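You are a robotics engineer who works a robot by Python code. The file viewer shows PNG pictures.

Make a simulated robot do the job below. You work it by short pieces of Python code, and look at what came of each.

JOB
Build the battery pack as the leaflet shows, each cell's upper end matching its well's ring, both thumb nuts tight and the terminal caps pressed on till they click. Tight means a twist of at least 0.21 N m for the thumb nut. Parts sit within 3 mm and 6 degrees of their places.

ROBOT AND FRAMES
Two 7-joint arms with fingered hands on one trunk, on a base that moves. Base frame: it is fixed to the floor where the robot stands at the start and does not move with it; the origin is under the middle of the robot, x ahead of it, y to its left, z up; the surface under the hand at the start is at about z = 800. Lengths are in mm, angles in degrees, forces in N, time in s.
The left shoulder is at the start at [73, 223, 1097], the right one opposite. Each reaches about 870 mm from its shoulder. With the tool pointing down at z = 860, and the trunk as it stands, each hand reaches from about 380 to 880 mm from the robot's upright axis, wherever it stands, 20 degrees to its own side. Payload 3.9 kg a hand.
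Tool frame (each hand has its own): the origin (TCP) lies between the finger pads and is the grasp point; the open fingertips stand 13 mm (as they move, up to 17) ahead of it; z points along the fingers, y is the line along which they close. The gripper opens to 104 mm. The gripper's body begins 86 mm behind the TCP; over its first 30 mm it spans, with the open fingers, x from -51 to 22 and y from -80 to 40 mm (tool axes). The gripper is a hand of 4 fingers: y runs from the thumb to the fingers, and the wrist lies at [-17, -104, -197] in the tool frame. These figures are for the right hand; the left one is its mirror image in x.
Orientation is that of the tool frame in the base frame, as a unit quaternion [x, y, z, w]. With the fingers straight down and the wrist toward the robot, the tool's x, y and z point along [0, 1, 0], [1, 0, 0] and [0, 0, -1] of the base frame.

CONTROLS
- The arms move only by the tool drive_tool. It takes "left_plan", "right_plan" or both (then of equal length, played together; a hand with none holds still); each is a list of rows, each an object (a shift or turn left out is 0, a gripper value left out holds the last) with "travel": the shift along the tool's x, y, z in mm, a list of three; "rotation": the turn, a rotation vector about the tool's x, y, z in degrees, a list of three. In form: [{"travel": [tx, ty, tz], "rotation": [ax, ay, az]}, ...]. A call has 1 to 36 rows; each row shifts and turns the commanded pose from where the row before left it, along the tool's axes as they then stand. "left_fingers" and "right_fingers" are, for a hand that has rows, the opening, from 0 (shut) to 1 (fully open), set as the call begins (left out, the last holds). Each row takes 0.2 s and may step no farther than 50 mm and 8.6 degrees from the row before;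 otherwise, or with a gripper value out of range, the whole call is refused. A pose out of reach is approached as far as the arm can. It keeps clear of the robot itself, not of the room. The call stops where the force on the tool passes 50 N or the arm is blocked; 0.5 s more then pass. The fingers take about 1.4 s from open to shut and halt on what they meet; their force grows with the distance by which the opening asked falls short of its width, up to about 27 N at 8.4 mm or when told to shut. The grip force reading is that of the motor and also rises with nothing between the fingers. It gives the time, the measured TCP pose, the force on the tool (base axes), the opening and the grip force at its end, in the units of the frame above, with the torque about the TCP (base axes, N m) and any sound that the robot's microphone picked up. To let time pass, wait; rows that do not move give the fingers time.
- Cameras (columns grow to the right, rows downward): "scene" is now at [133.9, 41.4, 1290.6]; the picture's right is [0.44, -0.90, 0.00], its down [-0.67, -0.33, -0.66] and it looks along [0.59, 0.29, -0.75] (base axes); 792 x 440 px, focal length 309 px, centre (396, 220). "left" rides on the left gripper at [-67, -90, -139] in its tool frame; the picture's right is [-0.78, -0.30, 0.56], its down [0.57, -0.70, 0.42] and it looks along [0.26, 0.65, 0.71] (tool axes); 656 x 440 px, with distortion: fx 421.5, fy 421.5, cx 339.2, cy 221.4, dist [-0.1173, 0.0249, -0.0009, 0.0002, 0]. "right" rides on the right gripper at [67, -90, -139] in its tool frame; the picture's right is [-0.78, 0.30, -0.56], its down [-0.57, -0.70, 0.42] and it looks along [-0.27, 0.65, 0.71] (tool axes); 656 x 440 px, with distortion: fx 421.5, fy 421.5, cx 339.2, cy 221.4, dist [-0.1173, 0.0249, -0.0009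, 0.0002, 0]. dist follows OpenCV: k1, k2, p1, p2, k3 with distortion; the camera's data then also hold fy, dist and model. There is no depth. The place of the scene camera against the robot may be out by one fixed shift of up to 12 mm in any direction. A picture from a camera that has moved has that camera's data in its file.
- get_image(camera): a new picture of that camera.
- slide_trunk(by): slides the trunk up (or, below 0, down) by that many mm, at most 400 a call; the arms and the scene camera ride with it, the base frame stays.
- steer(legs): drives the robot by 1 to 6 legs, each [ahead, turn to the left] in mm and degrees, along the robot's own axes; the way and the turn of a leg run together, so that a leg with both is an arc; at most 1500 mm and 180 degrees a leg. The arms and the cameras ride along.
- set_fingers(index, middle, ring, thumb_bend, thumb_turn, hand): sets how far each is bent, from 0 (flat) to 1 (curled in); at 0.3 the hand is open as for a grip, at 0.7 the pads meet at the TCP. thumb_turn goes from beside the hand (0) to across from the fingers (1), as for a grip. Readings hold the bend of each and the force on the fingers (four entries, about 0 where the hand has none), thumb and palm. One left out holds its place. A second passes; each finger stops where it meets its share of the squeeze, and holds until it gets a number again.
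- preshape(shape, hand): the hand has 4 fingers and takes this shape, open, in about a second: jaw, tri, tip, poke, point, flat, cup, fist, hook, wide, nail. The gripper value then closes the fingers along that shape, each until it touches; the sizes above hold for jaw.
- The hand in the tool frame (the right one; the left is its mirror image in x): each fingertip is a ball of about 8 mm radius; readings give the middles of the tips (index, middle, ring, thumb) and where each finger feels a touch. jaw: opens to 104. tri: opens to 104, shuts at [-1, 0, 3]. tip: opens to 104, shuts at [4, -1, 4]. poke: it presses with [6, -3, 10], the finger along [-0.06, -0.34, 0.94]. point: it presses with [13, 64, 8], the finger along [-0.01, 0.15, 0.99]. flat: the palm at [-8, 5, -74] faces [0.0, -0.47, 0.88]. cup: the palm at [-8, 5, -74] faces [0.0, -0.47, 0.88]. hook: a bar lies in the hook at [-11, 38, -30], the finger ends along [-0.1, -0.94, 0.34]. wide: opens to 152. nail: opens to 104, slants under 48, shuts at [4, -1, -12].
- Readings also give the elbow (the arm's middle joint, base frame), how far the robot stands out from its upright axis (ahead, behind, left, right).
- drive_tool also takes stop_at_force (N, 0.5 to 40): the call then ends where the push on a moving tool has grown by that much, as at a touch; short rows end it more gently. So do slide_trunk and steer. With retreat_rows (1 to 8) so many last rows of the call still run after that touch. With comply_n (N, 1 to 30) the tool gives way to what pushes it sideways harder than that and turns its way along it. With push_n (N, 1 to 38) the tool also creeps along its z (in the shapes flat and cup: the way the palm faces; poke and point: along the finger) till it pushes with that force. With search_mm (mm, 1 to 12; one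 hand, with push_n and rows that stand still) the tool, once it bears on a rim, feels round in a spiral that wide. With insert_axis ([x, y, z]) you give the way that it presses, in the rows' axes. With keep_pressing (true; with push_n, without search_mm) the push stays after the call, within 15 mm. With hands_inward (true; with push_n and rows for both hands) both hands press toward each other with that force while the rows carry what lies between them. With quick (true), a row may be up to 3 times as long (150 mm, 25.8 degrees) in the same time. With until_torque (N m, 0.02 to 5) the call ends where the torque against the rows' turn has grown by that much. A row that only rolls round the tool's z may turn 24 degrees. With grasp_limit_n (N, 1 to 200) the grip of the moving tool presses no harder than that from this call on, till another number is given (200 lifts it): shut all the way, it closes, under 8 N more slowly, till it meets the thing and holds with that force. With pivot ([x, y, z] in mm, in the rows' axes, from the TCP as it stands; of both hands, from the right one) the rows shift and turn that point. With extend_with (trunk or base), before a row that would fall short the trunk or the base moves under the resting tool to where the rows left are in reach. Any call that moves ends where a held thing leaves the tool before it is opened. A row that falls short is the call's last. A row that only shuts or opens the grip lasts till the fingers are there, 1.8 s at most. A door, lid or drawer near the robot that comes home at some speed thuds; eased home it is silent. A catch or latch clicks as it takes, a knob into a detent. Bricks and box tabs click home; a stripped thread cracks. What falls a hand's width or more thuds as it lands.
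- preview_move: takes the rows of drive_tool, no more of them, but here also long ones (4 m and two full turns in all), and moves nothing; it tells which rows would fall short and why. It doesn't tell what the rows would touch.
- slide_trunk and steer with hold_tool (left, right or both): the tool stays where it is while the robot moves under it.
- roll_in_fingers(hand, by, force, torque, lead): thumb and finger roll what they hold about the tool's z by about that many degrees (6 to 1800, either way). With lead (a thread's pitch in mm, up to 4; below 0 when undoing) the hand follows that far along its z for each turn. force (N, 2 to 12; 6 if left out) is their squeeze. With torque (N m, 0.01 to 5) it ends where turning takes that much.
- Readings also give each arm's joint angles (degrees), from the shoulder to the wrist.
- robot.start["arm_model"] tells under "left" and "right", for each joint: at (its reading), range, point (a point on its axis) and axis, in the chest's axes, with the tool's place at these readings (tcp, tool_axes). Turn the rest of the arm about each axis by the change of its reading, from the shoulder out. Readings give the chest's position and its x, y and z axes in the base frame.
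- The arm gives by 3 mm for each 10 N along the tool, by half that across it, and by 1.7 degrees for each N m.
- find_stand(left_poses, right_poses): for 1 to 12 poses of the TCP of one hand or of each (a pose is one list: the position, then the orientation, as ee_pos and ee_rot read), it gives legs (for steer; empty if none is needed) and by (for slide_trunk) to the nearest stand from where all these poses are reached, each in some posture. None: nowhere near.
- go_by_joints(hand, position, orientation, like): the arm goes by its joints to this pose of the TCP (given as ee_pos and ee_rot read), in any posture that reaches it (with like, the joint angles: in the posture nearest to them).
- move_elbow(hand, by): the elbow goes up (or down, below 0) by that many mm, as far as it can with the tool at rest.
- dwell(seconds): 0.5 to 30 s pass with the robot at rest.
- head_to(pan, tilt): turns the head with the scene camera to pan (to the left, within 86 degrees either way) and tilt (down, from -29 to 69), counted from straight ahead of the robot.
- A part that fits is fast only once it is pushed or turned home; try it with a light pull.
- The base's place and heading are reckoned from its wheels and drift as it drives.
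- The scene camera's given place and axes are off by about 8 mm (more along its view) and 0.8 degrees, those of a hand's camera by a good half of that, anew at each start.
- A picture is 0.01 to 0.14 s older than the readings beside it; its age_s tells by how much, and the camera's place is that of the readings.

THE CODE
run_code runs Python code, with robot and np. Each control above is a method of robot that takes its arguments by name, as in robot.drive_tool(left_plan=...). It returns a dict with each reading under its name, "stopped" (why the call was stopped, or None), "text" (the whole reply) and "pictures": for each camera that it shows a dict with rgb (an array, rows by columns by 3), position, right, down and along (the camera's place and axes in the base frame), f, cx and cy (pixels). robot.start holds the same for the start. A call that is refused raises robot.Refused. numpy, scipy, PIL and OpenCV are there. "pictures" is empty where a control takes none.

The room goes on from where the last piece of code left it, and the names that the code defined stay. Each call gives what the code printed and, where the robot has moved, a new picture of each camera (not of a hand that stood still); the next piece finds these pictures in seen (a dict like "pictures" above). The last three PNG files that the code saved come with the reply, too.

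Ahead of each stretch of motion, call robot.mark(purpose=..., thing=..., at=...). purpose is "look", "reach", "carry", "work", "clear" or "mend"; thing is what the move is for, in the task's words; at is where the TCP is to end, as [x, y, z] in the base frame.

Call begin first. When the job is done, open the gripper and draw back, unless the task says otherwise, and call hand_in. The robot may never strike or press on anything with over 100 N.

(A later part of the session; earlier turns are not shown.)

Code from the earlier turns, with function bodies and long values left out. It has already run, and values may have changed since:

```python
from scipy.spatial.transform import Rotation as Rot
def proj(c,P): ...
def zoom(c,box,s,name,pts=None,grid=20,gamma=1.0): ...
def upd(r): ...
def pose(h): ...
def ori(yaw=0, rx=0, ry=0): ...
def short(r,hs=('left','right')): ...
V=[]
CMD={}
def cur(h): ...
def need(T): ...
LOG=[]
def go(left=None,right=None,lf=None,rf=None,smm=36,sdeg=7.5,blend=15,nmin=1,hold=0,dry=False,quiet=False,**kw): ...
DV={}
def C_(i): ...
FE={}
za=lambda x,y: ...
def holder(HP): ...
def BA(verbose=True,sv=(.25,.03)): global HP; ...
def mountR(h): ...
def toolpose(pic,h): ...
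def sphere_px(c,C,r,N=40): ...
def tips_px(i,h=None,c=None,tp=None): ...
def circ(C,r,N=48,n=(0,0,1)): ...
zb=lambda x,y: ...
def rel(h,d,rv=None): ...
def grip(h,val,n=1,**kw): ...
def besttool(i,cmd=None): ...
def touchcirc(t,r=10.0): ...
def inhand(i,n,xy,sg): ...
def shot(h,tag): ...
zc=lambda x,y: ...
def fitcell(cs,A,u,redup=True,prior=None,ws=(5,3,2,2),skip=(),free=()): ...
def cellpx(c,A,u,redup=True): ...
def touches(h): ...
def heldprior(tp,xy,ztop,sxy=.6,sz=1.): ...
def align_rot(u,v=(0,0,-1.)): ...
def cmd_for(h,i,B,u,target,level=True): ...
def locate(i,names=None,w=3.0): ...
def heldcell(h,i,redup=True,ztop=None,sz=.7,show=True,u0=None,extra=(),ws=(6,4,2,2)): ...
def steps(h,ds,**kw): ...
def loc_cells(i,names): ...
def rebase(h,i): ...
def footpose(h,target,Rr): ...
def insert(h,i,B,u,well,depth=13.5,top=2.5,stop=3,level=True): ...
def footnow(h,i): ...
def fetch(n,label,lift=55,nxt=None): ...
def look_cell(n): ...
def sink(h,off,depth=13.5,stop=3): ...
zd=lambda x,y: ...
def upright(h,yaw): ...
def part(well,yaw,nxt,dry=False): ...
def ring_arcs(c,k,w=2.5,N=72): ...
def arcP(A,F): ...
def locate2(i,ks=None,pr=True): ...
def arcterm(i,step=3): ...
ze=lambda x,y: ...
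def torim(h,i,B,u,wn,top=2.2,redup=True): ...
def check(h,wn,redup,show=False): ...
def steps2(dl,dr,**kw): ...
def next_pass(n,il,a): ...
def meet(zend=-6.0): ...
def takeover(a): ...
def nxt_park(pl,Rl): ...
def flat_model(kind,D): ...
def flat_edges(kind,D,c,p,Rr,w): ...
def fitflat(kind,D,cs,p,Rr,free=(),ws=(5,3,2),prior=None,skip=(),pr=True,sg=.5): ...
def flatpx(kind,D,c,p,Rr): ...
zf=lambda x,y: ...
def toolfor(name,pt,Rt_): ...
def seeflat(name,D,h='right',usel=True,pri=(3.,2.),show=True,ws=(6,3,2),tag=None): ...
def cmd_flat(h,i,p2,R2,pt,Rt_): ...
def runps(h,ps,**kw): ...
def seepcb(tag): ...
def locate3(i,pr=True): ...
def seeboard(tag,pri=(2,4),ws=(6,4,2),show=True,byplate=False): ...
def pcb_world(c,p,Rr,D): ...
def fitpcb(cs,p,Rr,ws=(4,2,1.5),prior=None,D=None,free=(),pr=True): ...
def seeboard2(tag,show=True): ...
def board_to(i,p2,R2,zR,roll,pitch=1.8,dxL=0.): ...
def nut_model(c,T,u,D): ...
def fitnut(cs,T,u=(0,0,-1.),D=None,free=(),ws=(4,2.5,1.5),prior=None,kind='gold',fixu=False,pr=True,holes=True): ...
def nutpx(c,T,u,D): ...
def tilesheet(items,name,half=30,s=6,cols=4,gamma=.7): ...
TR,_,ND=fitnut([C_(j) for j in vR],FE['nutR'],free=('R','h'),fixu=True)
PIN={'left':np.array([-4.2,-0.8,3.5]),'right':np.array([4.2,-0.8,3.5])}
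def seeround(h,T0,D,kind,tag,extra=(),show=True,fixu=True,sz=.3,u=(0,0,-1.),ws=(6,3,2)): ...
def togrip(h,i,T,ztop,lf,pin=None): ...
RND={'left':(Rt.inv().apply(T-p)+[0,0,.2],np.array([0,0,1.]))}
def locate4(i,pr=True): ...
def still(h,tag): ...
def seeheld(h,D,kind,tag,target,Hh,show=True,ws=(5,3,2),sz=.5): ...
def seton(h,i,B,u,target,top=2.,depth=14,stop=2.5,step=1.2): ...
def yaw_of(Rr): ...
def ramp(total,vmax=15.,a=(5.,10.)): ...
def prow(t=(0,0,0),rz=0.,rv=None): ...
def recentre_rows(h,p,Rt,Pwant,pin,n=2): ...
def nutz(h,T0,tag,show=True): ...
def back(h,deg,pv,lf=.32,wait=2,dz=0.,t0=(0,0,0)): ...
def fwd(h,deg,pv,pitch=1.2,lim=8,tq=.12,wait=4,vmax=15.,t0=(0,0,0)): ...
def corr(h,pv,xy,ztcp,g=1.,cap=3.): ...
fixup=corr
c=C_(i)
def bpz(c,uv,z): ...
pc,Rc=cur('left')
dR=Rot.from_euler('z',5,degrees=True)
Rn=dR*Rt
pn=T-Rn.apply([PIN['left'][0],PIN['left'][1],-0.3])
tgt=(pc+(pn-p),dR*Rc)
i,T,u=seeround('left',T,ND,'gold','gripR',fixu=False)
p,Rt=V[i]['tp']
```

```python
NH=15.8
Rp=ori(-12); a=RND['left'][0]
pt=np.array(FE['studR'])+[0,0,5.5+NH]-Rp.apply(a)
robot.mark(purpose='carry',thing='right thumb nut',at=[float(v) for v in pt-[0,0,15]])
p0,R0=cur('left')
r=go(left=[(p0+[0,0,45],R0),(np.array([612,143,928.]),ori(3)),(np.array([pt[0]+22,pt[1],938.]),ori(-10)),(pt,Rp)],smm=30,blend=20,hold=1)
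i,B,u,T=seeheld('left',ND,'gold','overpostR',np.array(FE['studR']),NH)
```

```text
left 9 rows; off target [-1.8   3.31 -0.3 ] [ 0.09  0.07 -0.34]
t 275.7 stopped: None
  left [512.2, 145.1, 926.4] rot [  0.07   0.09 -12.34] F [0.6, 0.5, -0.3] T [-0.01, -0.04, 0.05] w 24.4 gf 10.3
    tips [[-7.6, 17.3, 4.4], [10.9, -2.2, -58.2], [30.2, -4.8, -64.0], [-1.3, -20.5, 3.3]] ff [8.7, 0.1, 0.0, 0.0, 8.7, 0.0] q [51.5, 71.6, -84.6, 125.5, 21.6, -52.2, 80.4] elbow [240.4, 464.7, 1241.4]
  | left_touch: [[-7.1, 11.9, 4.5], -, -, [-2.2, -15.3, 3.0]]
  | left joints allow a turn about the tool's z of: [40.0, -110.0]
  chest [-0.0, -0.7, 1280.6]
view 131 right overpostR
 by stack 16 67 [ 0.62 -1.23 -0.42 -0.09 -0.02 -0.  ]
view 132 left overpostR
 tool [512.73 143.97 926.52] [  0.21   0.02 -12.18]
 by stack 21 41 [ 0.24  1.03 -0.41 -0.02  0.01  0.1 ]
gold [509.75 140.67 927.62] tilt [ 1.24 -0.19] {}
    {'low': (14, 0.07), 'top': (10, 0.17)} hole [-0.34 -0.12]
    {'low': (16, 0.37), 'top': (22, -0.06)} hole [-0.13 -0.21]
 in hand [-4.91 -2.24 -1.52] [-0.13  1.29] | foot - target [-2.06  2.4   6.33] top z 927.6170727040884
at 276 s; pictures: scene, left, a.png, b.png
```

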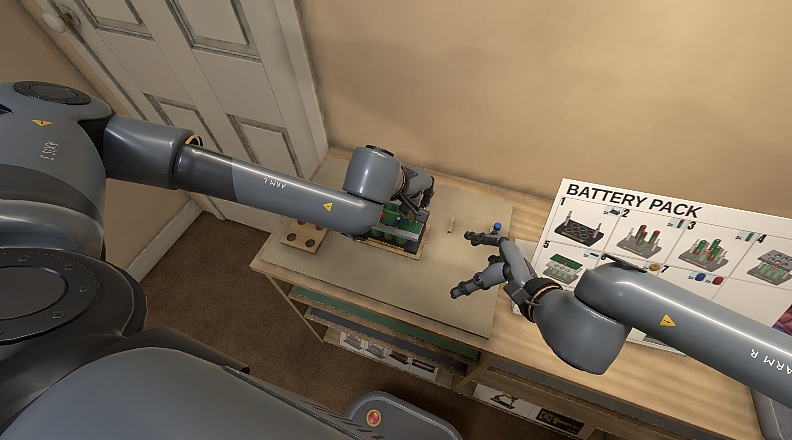

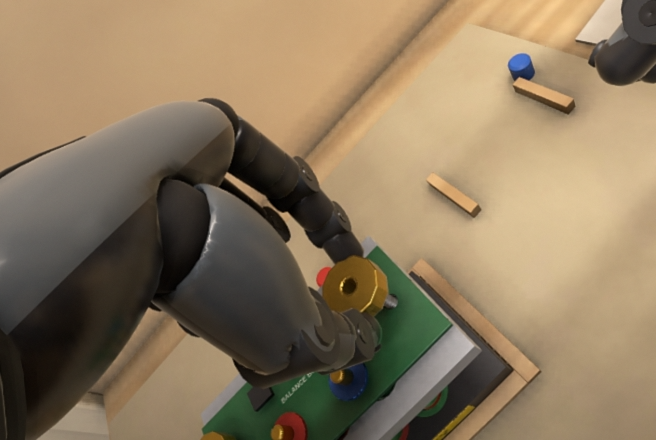

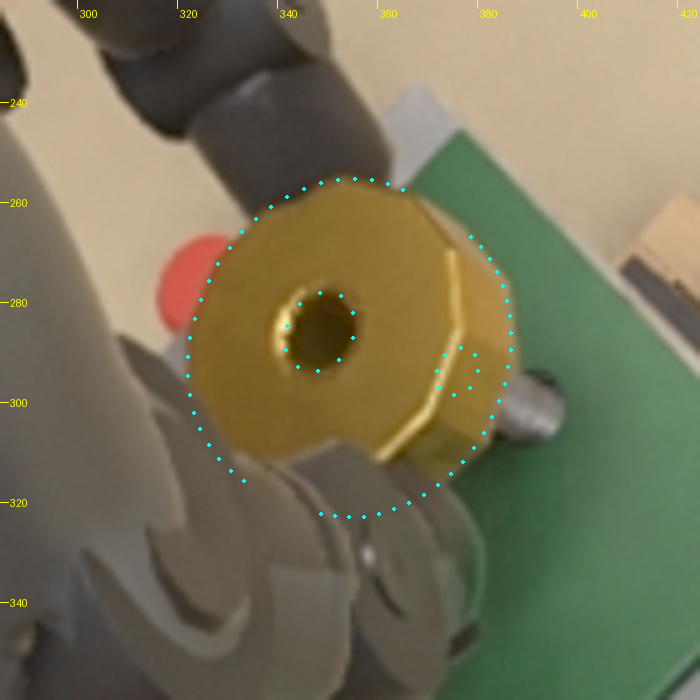

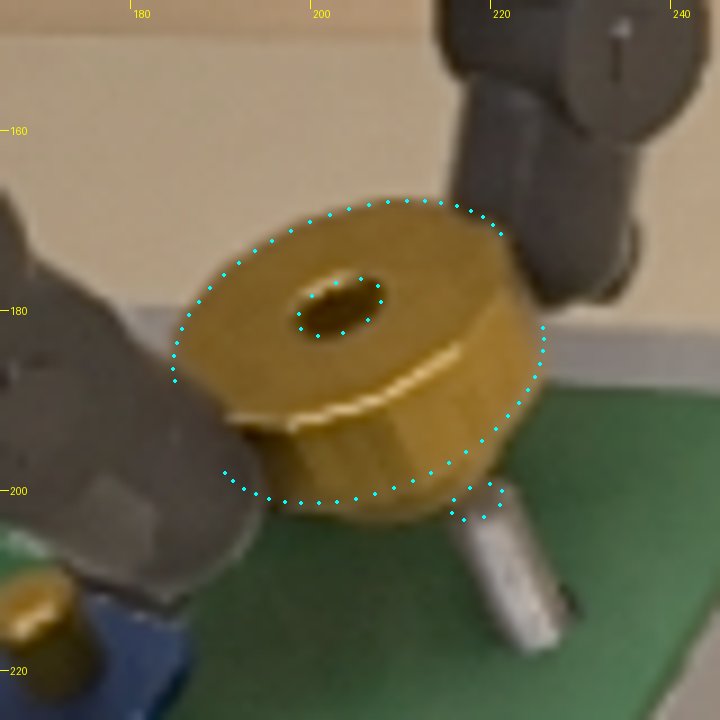

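```python
SR=np.array(FE['studR'])
B2=B+np.array([.55,.25,-.75])
u2=u*.5+np.array([0,0,-.5]); u2/=np.linalg.norm(u2)
t=cmd_for('left',i,B2,u2,SR+[0,0,2.2])
r=go(left=[t],smm=3,nmin=2,hold=1,quiet=True)
RND['left']=(np.array([-4.4,-1.6,-.8]),RND['left'][1])
i,B,u,T=seeheld('left',ND,'gold','overpostR2',SR,NH)
```

```text
left 4 rows; off target [-0.37  2.59  0.71] [ 0.22  0.08 -0.18]
view 133 right overpostR2
 by stack 19 68 [ 0.61 -1.17 -0.47 -0.09 -0.    0.01]
view 134 left overpostR2
 tool [515.38 140.65 923.54] [  0.36   0.63 -12.18]
 by stack 19 41 [ 0.32  0.79 -1.04 -0.04  0.03  0.11]
gold [512.23 137.01 924.27] tilt [ 1.18 -0.47] {}
    {'low': (13, 0.2), 'top': (14, -0.16)} hole [-0.39 -0.15]
    {'low': (14, 0.3), 'top': (20, -0.02)} hole [-0.34 -0.12]
 in hand [-5.06 -2.48 -1.77] [-0.5   1.91] | foot - target [ 0.4  -1.33  2.99] top z 924.2713424383003
at 277 s; pictures: scene, left, a.png, b.png
```

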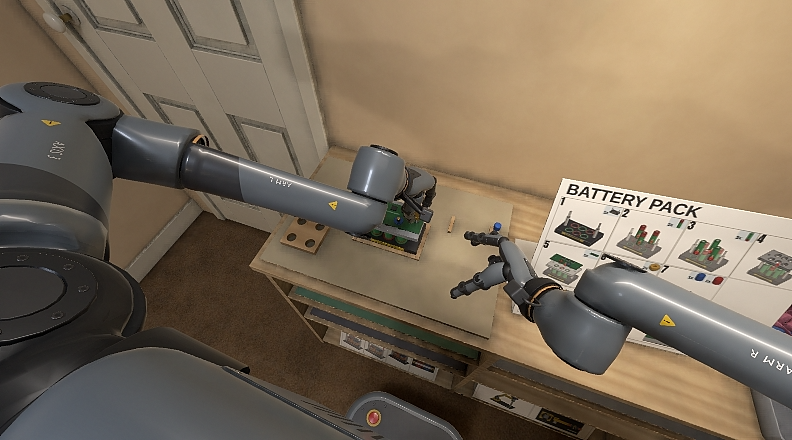

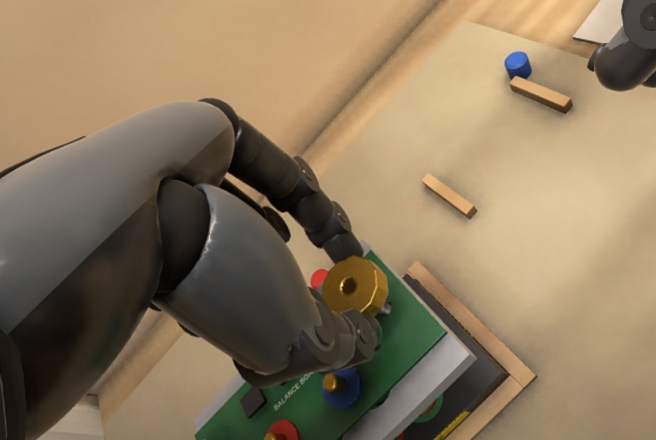

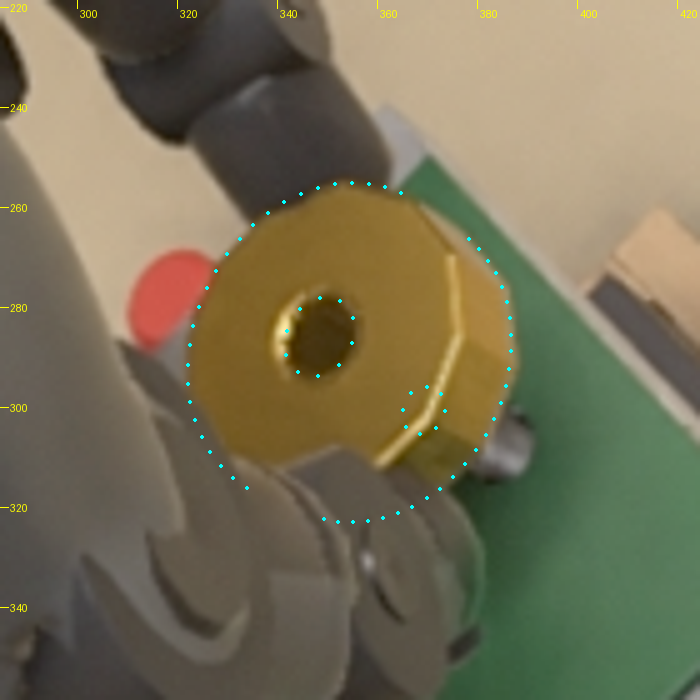

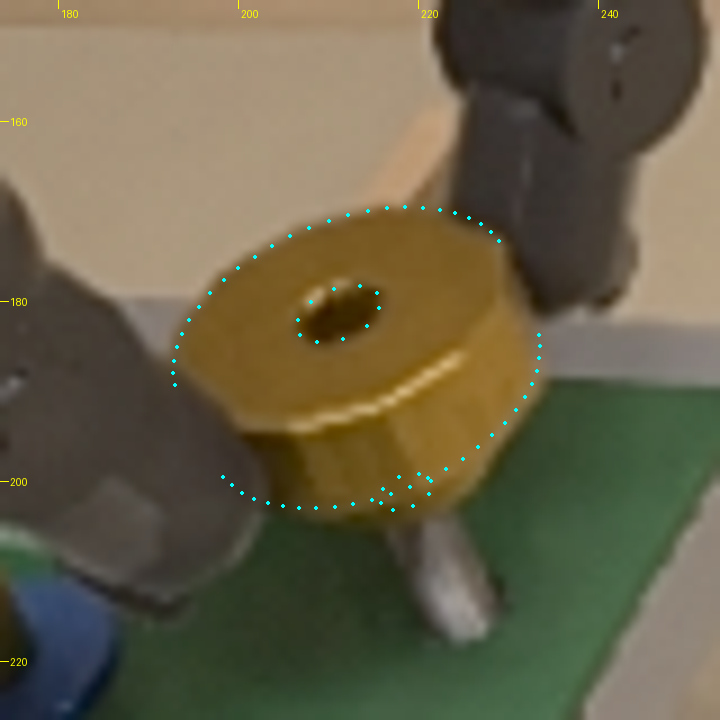

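```python
B2=B+np.array([.25,.15,-.4])
r=seton('left',i,B2,u*.5+np.array([0,0,-.5]),SR,top=1.6,depth=13)
print(r['text'].split('\n')[-1])
i,T1,a=nutz('left',np.array([SR[0],SR[1],pose('left')[0][2]+1]),'onpostR')
```

```text
off target [-1.24  2.66  3.31]
t 280.1 stopped: stopped in row 13 (left hand): the force on the tool changed by as much as was asked; the commanded pose now lies on the row's line, as far along as the tool got
  left [513.9, 142.9, 911.2] rot [  0.63   0.96 -12.17] F [-0.6, -0.8, -0.5] T [-0.01, -0.01, 0.02] w 23.8 gf 10.1
    tips [[-7.6, 17.3, 4.4], [10.9, -2.2, -58.2], [30.2, -4.8, -64.0], [-0.6, -21.3, 3.0]] ff [8.5, 0.0, 0.0, 0.0, 8.4, 0.0] q [51.1, 69.1, -85.1, 123.0, 21.6, -52.5, 79.8] elbow [246.9, 458.6, 1228.8]
  | left_touch: [[-6.9, 11.6, 4.6], -, -, [-2.6, -15.0, 2.6]]
  | left joints allow a turn about the tool's z of: [40.0, -110.0]
  | stopped in row 13 (left hand): the force on the tool changed by as much as was asked; the commanded pose now lies on the row's line, as far along as the tool got
  chest [-0.1, -0.8, 1280.6]
stopped in row 13 (left hand): the force on the tool changed by as much as was asked; the commanded pose now lies on the row's line, as far along as the tool got
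view 135 right onpostR
view 136 left onpostR
 tool [514.19 142.82 911.78] [  0.83   1.01 -12.2 ]
 nut top z 912.04 gap to board 5.04 own cam [512.31 137.82 912.05] in hand [-5.33 -1.68 -1.11] yaw -12.2
at 280 s; pictures: scene, left, a.png, b.png
```

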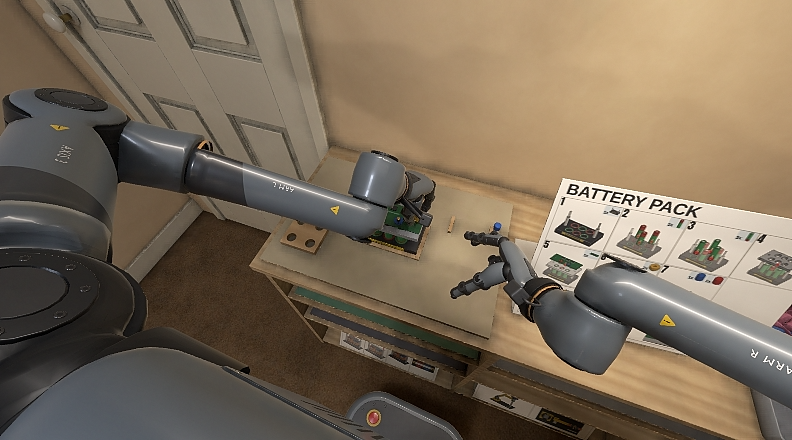

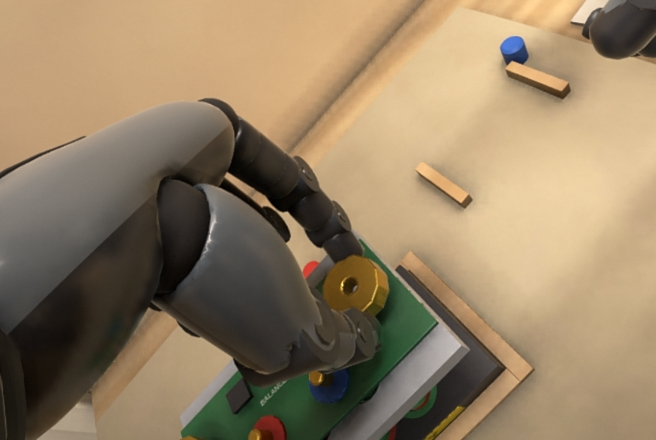

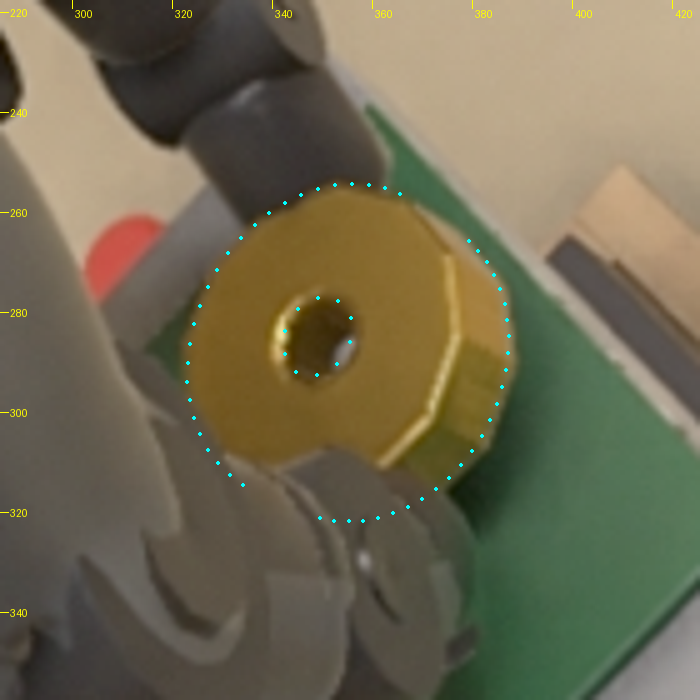

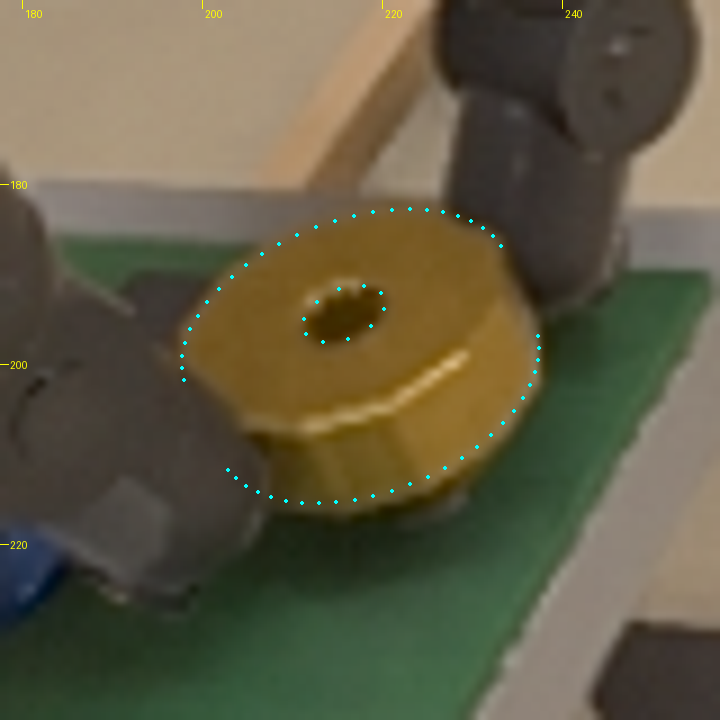

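```python
robot.mark(purpose='work',thing='right thumb nut',at=[511,134,907])
pvR=[-4.8,-1.0,3.5]
p,Rt=pose('left'); P=p+Rt.apply(pvR)
rows=recentre_rows('left',p,Rt,P+[0,0,-.6],np.array(pvR),n=1)+[prow(t=(0,0,v/360*1.6),rz=v) for v in ramp(178,vmax=14)]
print(robot.preview_move(left_plan=rows,pivot=pvR)['text'])
r=upd(robot.drive_tool(left_plan=rows,pivot=pvR,until_torque=.17)); LOG.append(r); CMD['left']=None
short(r,['left'])
i,T1,a=nutz('left',np.array([SR[0],SR[1],911.2]),'Rstroke1')
```

```text
every row is in reach
left fingertips at the last pose, as now bent (base frame): [[494.0, 144.0, 907.0], [510.0, 123.0, 969.0], [510.0, 103.0, 975.0], [530.0, 131.0, 907.0]]
t 283.9 stopped: None
  left [509.4, 132.5, 911.4] rot [  0.45  -0.53 169.61] F [-1.4, 1.5, -0.2] T [0.03, 0.06, 0.02] w 21.3 gf 10.0
    tips [[-8.1, 16.9, 5.0], [10.9, -2.2, -58.2], [30.2, -4.8, -64.0], [-0.2, -20.1, 2.4]] ff [9.4, 0.1, 0.1, 0.1, 7.5, 0.0] q [76.5, 36.9, -89.2, 76.6, 114.1, -96.6, -138.8] elbow [365.3, 301.8, 1256.2]
  | left_touch: [[-7.1, 12.8, 3.9], -, -, [-0.8, -14.1, 1.6]]
  | left joints allow a turn about the tool's z of: [50.0, -120.0]
  chest [0.6, 0.4, 1280.7]
view 137 right Rstroke1
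view 138 left Rstroke1
 tool [509.92 132.94 911.38] [  0.57   0.89 169.6 ]
 nut top z 908.83 gap to board 1.83 own cam [511.03 137.55 908.96] in hand [-3.48  0.7   2.46] yaw 169.6
at 284 s; pictures: scene, left, a.png, b.png
```

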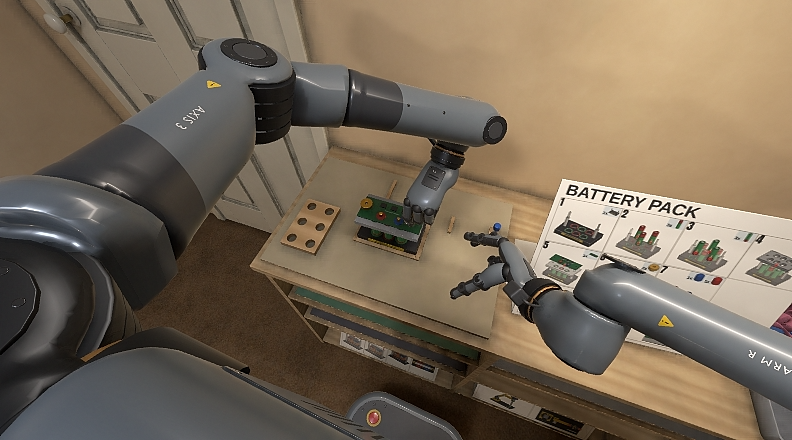

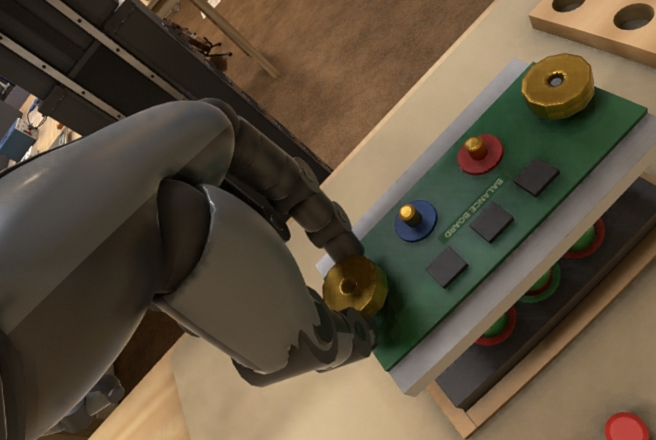

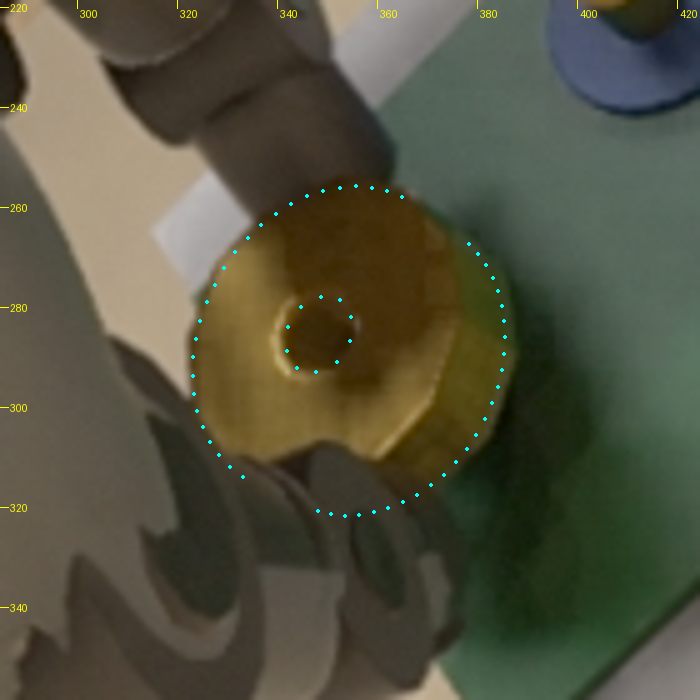

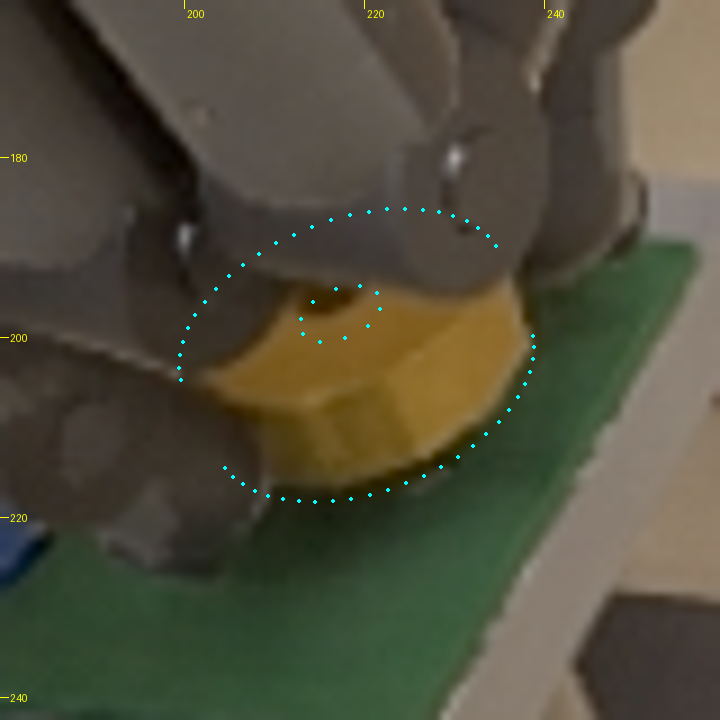

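```python
def nutz2(h,S,z0,tag,show=False):
    CMD[h]=None; i=shot(h,tag); locate4(i,pr=False); T0=np.r_[S[:2],z0]
    T,u,_=fitnut([C_(i)],T0,D=ND,fixu=True,ws=(6,3,2),prior=lambda T,u:np.r_[(T-T0)/[.15,.15,3]],pr=False)
    p,Rt=V[i]['tp']; p=p+DV[i][:3]; a=Rt.inv().apply(T-p); print(' nut top',T,'in hand',a,'tool-ee',p-pose(h)[0],'yaw',round(yaw_of(Rt),1))
    if show:
        c=C_(i); uv=proj(c,T+u*6)[0]; zoom(c,(*(uv-70),*(uv+70)),5,'a.png',pts=nutpx(c,T,u,ND),gamma=.7)
    return i,T,a
i,T1,a=nutz2('left',SR,911,'Rstroke1b')
XYR=(511.5,138.0); pv=[-4.0,0.0,3.5]
p,Rt=pose('left'); t0=Rt.inv().apply(np.r_[np.array(XYR)-(p+Rt.apply(pv))[:2],0]); print(t0)
r=back('left',235,pv,dz=1.,t0=t0*.7)
i,T2,a=nutz2('left',SR,T1[2],'Rback1',show=True)
```

```text
view 139 left Rstroke1b
 tool [509.92 132.94 911.38] [  0.57   0.89 169.6 ]
 nut top [512.22 138.11 910.8 ] in hand [-4.24 -0.37  0.59] tool-ee [1.7  1.52 0.05] yaw 169.6
[-1.82 -1.11 -0.02]
back: t 289.1 None [509.6, 140.6, 908.8] yaw 44.6 F [-0.6, -1.3, -0.3] w 35.2 ff [0.1, 0.0, 0.0, 0.0, 0.1, 0.0] pivot at [512.41 137.74 905.31] q [49.3, 50.2, -79.5, 117.2, 27.2, -98.1, 125.7]
view 140 left Rback1
 tool [508.98 141.11 909.  ] [-0.07  0.09 44.76]
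 nut top [512.42 138.06 912.08] in hand [-3.38 -0.78 -2.64] tool-ee [0.99 0.41 0.64] yaw 44.8
at 289 s; pictures: scene, left, a.png
```

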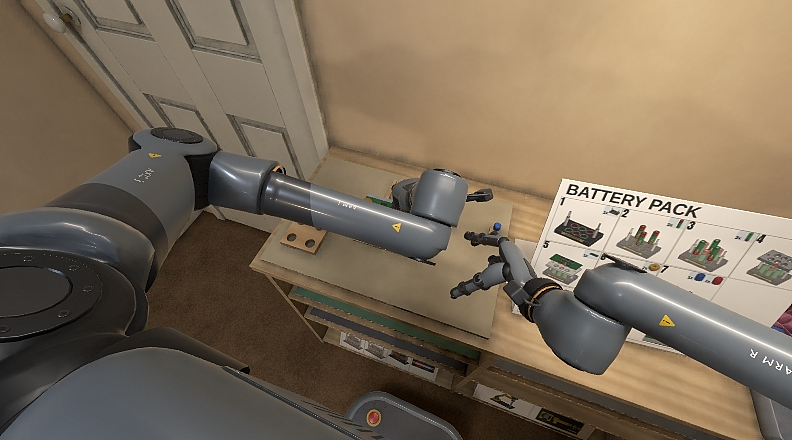

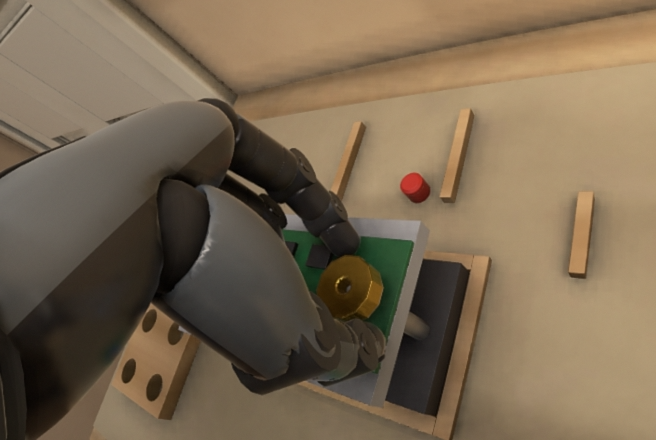

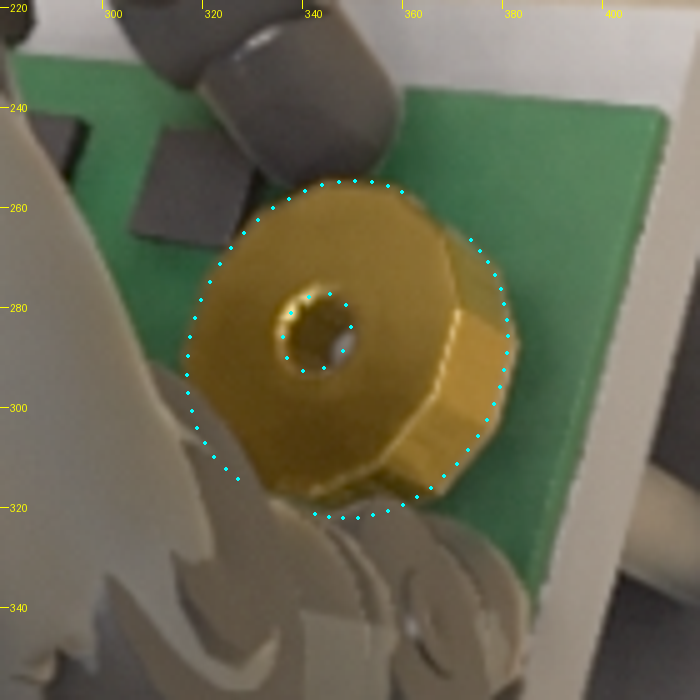

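```python
r=fwd('left',235,pv,pitch=1.0,lim=10,tq=.16,t0=(.5,-.4,-1.0))
i,T1,a=nutz2('left',SR,910.4,'Rstroke2')
zt=910.75
if r['stopped'] is None and abs(a[0]-pv[0])<2.2 and abs(a[1]-pv[1])<2:
    r=back('left',235,pv)
    r=fwd('left',235,pv,pitch=1.0,lim=10,tq=.16,t0=fixup('left',pv,(511.6,137.7),zt-.5,g=.7))
    i,T1,a=nutz2('left',SR,909.7,'Rstroke3',show=True); zt-=.65
```

```text
fwd: t 294.5 None [511.1, 132.7, 909.6] yaw 169.9 F [0.9, -0.9, -0.6] T [-0.01, 0.02, 0.0] w 24.2 ff [7.9, 0.0, 0.0, 0.0, 9.4, 0.0] touch [[-6.9, 12.2, 4.0], None, None, [-0.7, -14.2, 2.2]] pivot at [511.78 136.62 906.08] q [89.6, 31.6, -124.7, 57.4, -41.4, 87.4, 13.9]
view 141 left Rstroke2
 tool [511.07 133.6  910.25] [  0.52   0.75 170.06]
 nut top [512.25 138.24 910.14] in hand [-3.2   0.23 -0.14] tool-ee [0.82 2.34 0.43] yaw 170.1
back: t 299.4 None [509.3, 142.2, 911.5] yaw 44.8 F [0.2, 0.8, 0.1] w 34.4 ff [0.0, 0.0, 0.0, 0.1, 0.0, 0.1] pivot at [512.11 139.35 908.01] q [83.4, 51.4, -113.3, 120.1, 45.4, -81.4, 145.7]
  corr [-0.36 -1.15 -0.88]
fwd: t 304.2 None [510.2, 133.9, 907.5] yaw 169.6 F [0.0, -0.1, -0.4] T [0.03, 0.0, 0.01] w 24.0 ff [8.7, 0.0, 0.1, 0.1, 8.5, 0.1] touch [[-7.5, 12.9, 3.8], None, None, [-0.9, -12.8, 1.5]] pivot at [510.89 137.83 903.99] q [90.4, 30.7, -126.4, 57.1, -39.9, 87.3, 13.2]
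view 142 left Rstroke3
 tool [510.24 133.67 908.24] [  0.92   0.34 169.65]
 nut top [512.23 138.22 909.48] in hand [-3.41  0.39 -0.75] tool-ee [1.79 0.89 1.24] yaw 169.7
at 304 s; pictures: scene, left, a.png
```

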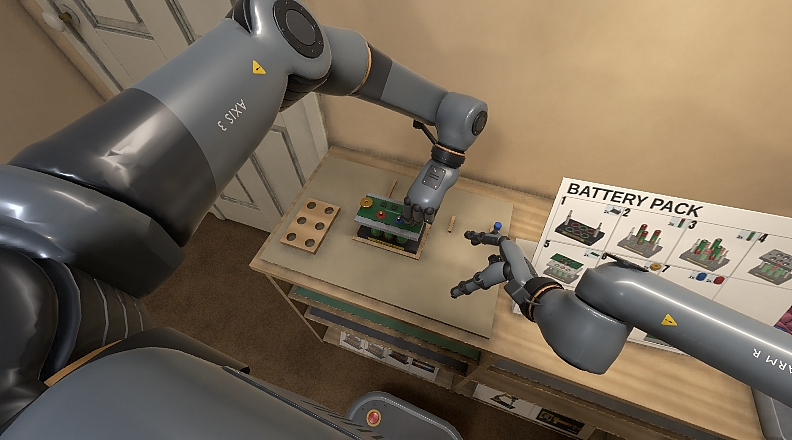

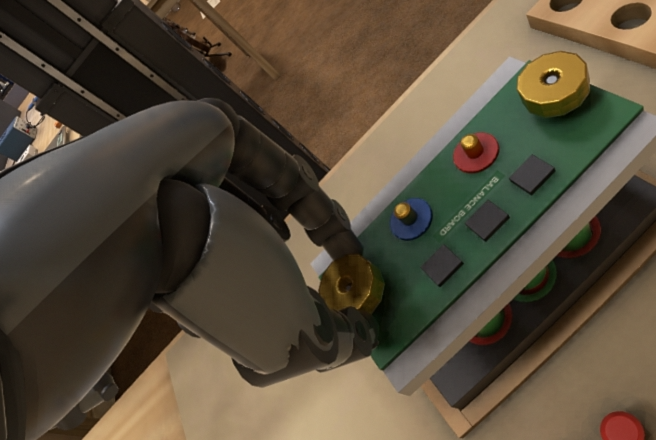

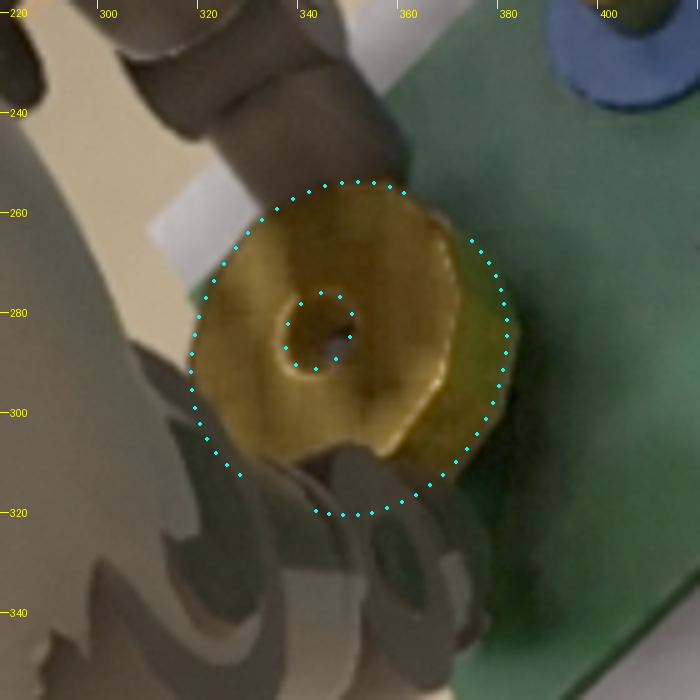

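```python
for k in (4,5,6):
    r=back('left',235,pv,dz=-.5 if k==4 else 0.)
    r=fwd('left',235,pv,pitch=1.0,lim=10,tq=.16,t0=fixup('left',pv,(511.8,137.9),zt+.0,g=.7))
    i,T1,a=nutz2('left',SR,T1[2]-.65,'Rstroke%d'%k,show=True); zt-=.65
    if r['stopped'] is not None or abs(a[0]-pv[0])>2.5 or abs(a[1]-pv[1])>2: break
```

```text
back: t 308.8 None [506.3, 140.8, 908.8] yaw 45.0 F [0.0, -1.2, 0.0] w 34.2 ff [0.0, 0.0, 0.1, 0.0, 0.0, 0.1] pivot at [509.1  137.97 905.27] q [83.2, 51.1, -113.0, 120.2, 45.7, -82.1, 145.6]
  corr [ 1.89 -0.05  0.91]
fwd: t 313.6 None [510.4, 134.7, 909.9] yaw 169.7 F [-2.3, 0.2, 0.5] T [0.02, 0.04, 0.01] w 21.9 ff [9.8, 0.0, 0.1, 0.0, 7.1, 0.0] touch [[-7.1, 13.1, 4.0], None, None, [0.2, -12.8, 2.3]] pivot at [511.07 138.63 906.38] q [89.2, 31.2, -124.3, 56.6, -41.7, 88.1, 13.7]
view 143 left Rstroke4
 tool [511.36 135.15 910.44] [  0.81   0.55 169.87]
 nut top [512.3  138.06 908.82] in hand [-2.9   0.44  1.41] tool-ee [1.83 0.44 0.35] yaw 169.9
back: t 318.4 None [510.4, 140.7, 909.3] yaw 45.1 F [0.5, 0.3, -0.6] w 33.2 ff [0.0, 0.0, 0.0, 0.1, 0.0, 0.1] pivot at [513.21 137.85 905.81] q [81.8, 50.8, -112.0, 119.0, 45.0, -82.0, 145.2]
  corr [-0.99  0.04  0.11]
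fwd: t 323.7 None [511.3, 134.0, 910.3] yaw 169.9 F [0.0, 3.6, 2.0] T [0.05, 0.0, 0.0] w 22.6 ff [9.1, 0.0, 0.1, 0.0, 8.5, 0.0] touch [[-5.8, 12.7, 3.2], None, None, [0.5, -14.1, 3.6]] pivot at [511.99 137.92 906.78] q [88.2, 30.8, -124.1, 55.8, -42.2, 87.4, 13.7]
view 144 left Rstroke5
 tool [511.59 134.96 910.51] [  0.34   0.51 169.98]
 nut top [512.22 138.12 908.19] in hand [-1.72  0.73  1.6 ] tool-ee [ 1.35  2.31 -0.51] yaw 170.0
back: t 328.7 None [507.8, 140.9, 911.3] yaw 44.8 F [-0.1, 0.2, -0.6] w 33.7 ff [0.1, 0.0, 0.0, 0.1, 0.0, 0.0] pivot at [510.6  138.04 907.8 ] q [81.1, 50.7, -112.0, 118.9, 44.4, -82.0, 145.2]
  corr [ 0.84 -0.1  -1.75]
fwd: t 333.5 None [511.2, 135.9, 908.2] yaw 169.6 F [-0.5, 1.6, 0.5] T [0.01, 0.02, 0.0] w 21.4 ff [9.9, 0.1, 0.1, 0.0, 8.3, 0.0] touch [[-7.1, 12.8, 3.9], None, None, [-1.3, -14.2, 3.2]] pivot at [511.89 139.83 904.69] q [88.0, 29.8, -125.3, 54.8, -41.2, 87.2, 12.9]
view 145 left Rstroke6
 tool [510.99 135.99 908.35] [  0.7    0.33 169.67]
 nut top [512.2  138.14 907.48] in hand [-2.16  0.37  1.36] tool-ee [0.99 0.05 0.65] yaw 169.7
at 333 s; pictures: scene, a.png
```

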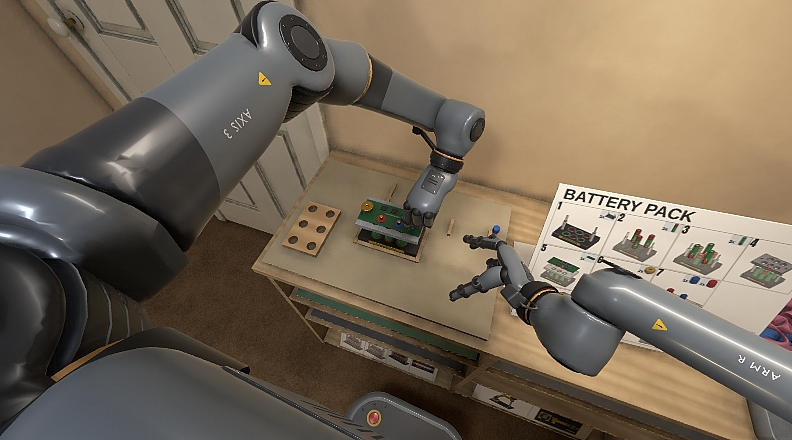

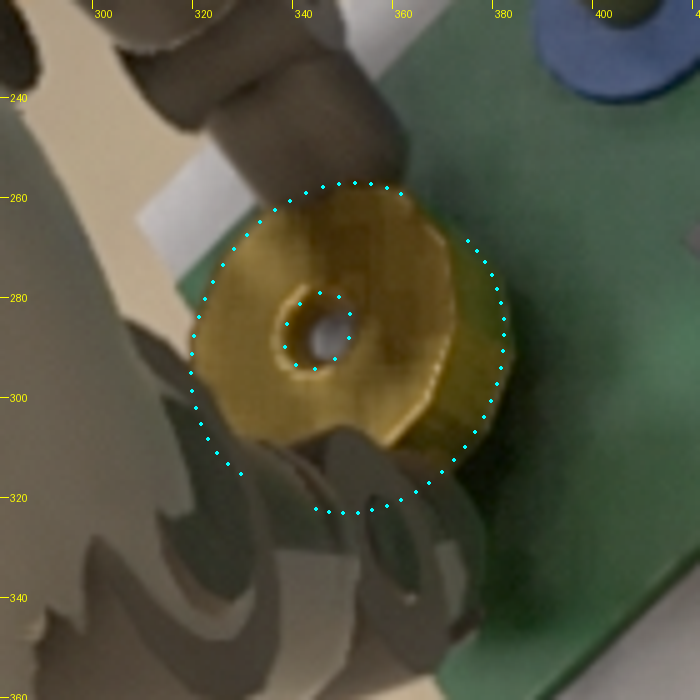

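```python
r=back('left',235,pv,dz=.8)
t0=fixup('left',pv,(511.4,137.7),907.4,g=.7)
seq=[5,10]+[14.5]*10+[12,10,9,8,8,8,8,7,5]; print(sum(seq))
rows=[prow(t=t0)]+[prow()]*3+[prow(t=(0,0,v/360),rz=v) for v in seq]
r=upd(robot.drive_tool(left_plan=rows,left_fingers=0.,pivot=pv,grasp_limit_n=12,until_torque=.16)); LOG.append(r); CMD['left']=None
short(r,['left'])
i,T1,a=nutz2('left',SR,906.9,'Rstroke7',show=True)
```

```text
back: t 338.4 None [510.4, 139.6, 907.6] yaw 44.8 F [0.5, 0.7, 0.2] w 33.4 ff [0.0, 0.0, 0.1, 0.0, 0.0, 0.1] pivot at [513.21 136.74 904.11] q [80.4, 50.5, -111.7, 118.4, 43.7, -82.0, 145.2]
  corr [-1.27  0.67 -0.14]
235.0
t 343.0 stopped: stopped in row 20 (left hand): the torque grew by the amount asked; the commanded pose is now the measured one
  left [512.1, 134.7, 906.7] rot [   0.29   -0.76 -148.31] F [-0.6, -1.5, -0.4] T [-0.04, 0.05, 0.13] w 21.7 gf 11.9
    tips [[-8.0, 18.1, 4.5], [10.7, -1.4, -57.5], [29.7, -4.2, -65.7], [-1.6, -19.8, 3.5]] ff [12.3, 0.1, 0.0, 0.0, 10.6, 0.1] q [85.6, 40.1, -125.5, 62.1, -23.5, 73.3, 38.6] elbow [365.5, 317.0, 1299.8]
  | left_touch: [[-8.2, 13.0, 3.8], -, -, [0.1, -13.1, 3.3]]
  | left joints allow a turn about the tool's z of: [330.0, -250.0]
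  | stopped in row 20 (left hand): the torque grew by the amount asked; the commanded pose is now the measured one
  chest [0.7, -0.4, 1290.4]
view 146 left Rstroke7
 tool [512.3  135.02 906.57] [  -0.66   -0.73 -148.22]
 nut top [512.04 138.27 907.67] in hand [-3.97 -0.12 -1.28] tool-ee [ 1.92  0.12 -0.28] yaw -148.2
at 343 s; pictures: scene, left, a.png
```

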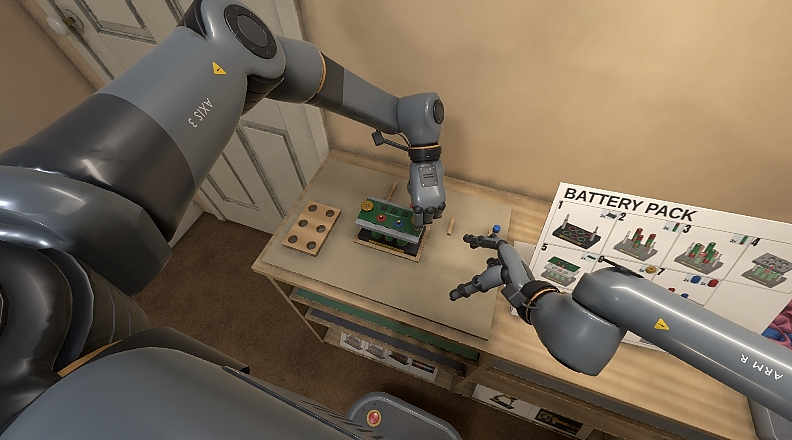

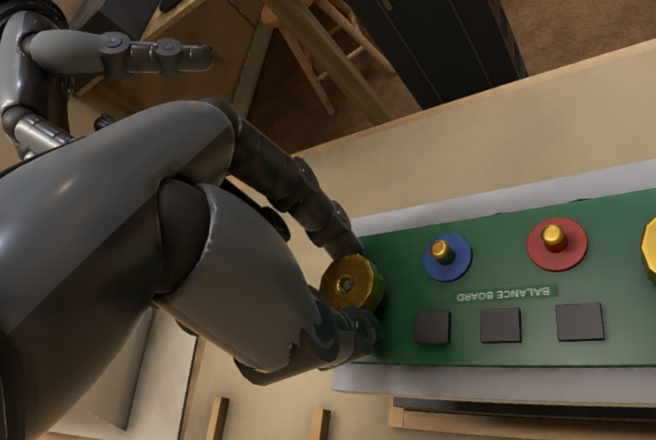

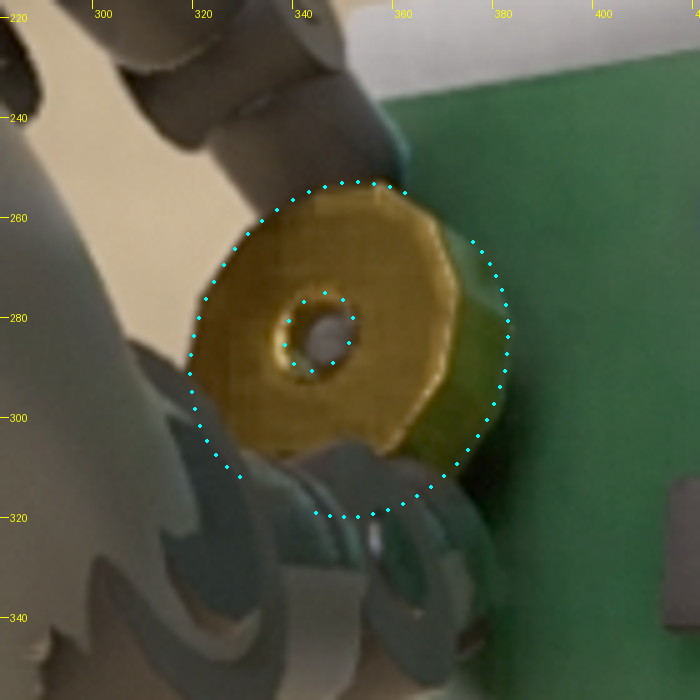

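```python
rows=[prow()]*4+[prow(rz=3.)]*19
r=upd(robot.drive_tool(left_plan=rows,pivot=[-4.0,-0.2,3.5],left_fingers=0.,grasp_limit_n=25,until_torque=.17)); LOG.append(r); CMD['left']=None
short(r,['left']); print('yaw',yaw_of(pose('left')[1]))
i,T1,a=nutz2('left',SR,906.9,'Rfinal',show=True)
p,Rt=pose('left'); rr_=Rt.apply(a)/1000; F=np.array(r['left_force']); print('torque about the nut',r['left_ft_torque'][2]-np.cross(rr_,F)[2])
```

```text
t 350.3 stopped: stopped in row 21 (left hand): the torque grew by the amount asked; the commanded pose is now the measured one
  left [509.0, 133.8, 905.3] rot [  0.49  -0.67 165.71] F [-1.7, 0.8, 0.8] T [-0.01, 0.06, 0.22] w 18.3 gf 25.3
    tips [[-8.3, 17.2, 4.3], [10.6, -3.3, -58.0], [29.7, -4.2, -65.7], [1.0, -19.4, 3.1]] ff [24.4, 0.1, 0.0, 0.0, 22.9, 0.1] q [88.2, 28.9, -125.6, 54.7, -42.7, 87.5, 10.1] elbow [377.5, 257.6, 1296.0]
  | left_touch: [[-8.2, 13.2, 4.2], -, -, [0.0, -13.9, 3.1]]
  | left joints allow a turn about the tool's z of: [290.0, -280.0]
  | stopped in row 21 (left hand): the torque grew by the amount asked; the commanded pose is now the measured one
  chest [0.3, 0.5, 1291.9]
yaw 165.70689653572597
view 147 left Rfinal
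 tool [510.3  133.77 906.47] [  0.89   0.75 165.75]
 nut top [512.22 137.98 906.92] in hand [-2.7   0.18 -0.13] tool-ee [2.73 1.52 1.52] yaw 165.7
torque about the nut 0.21507550812267204
at 350 s; pictures: scene, left, a.png
```

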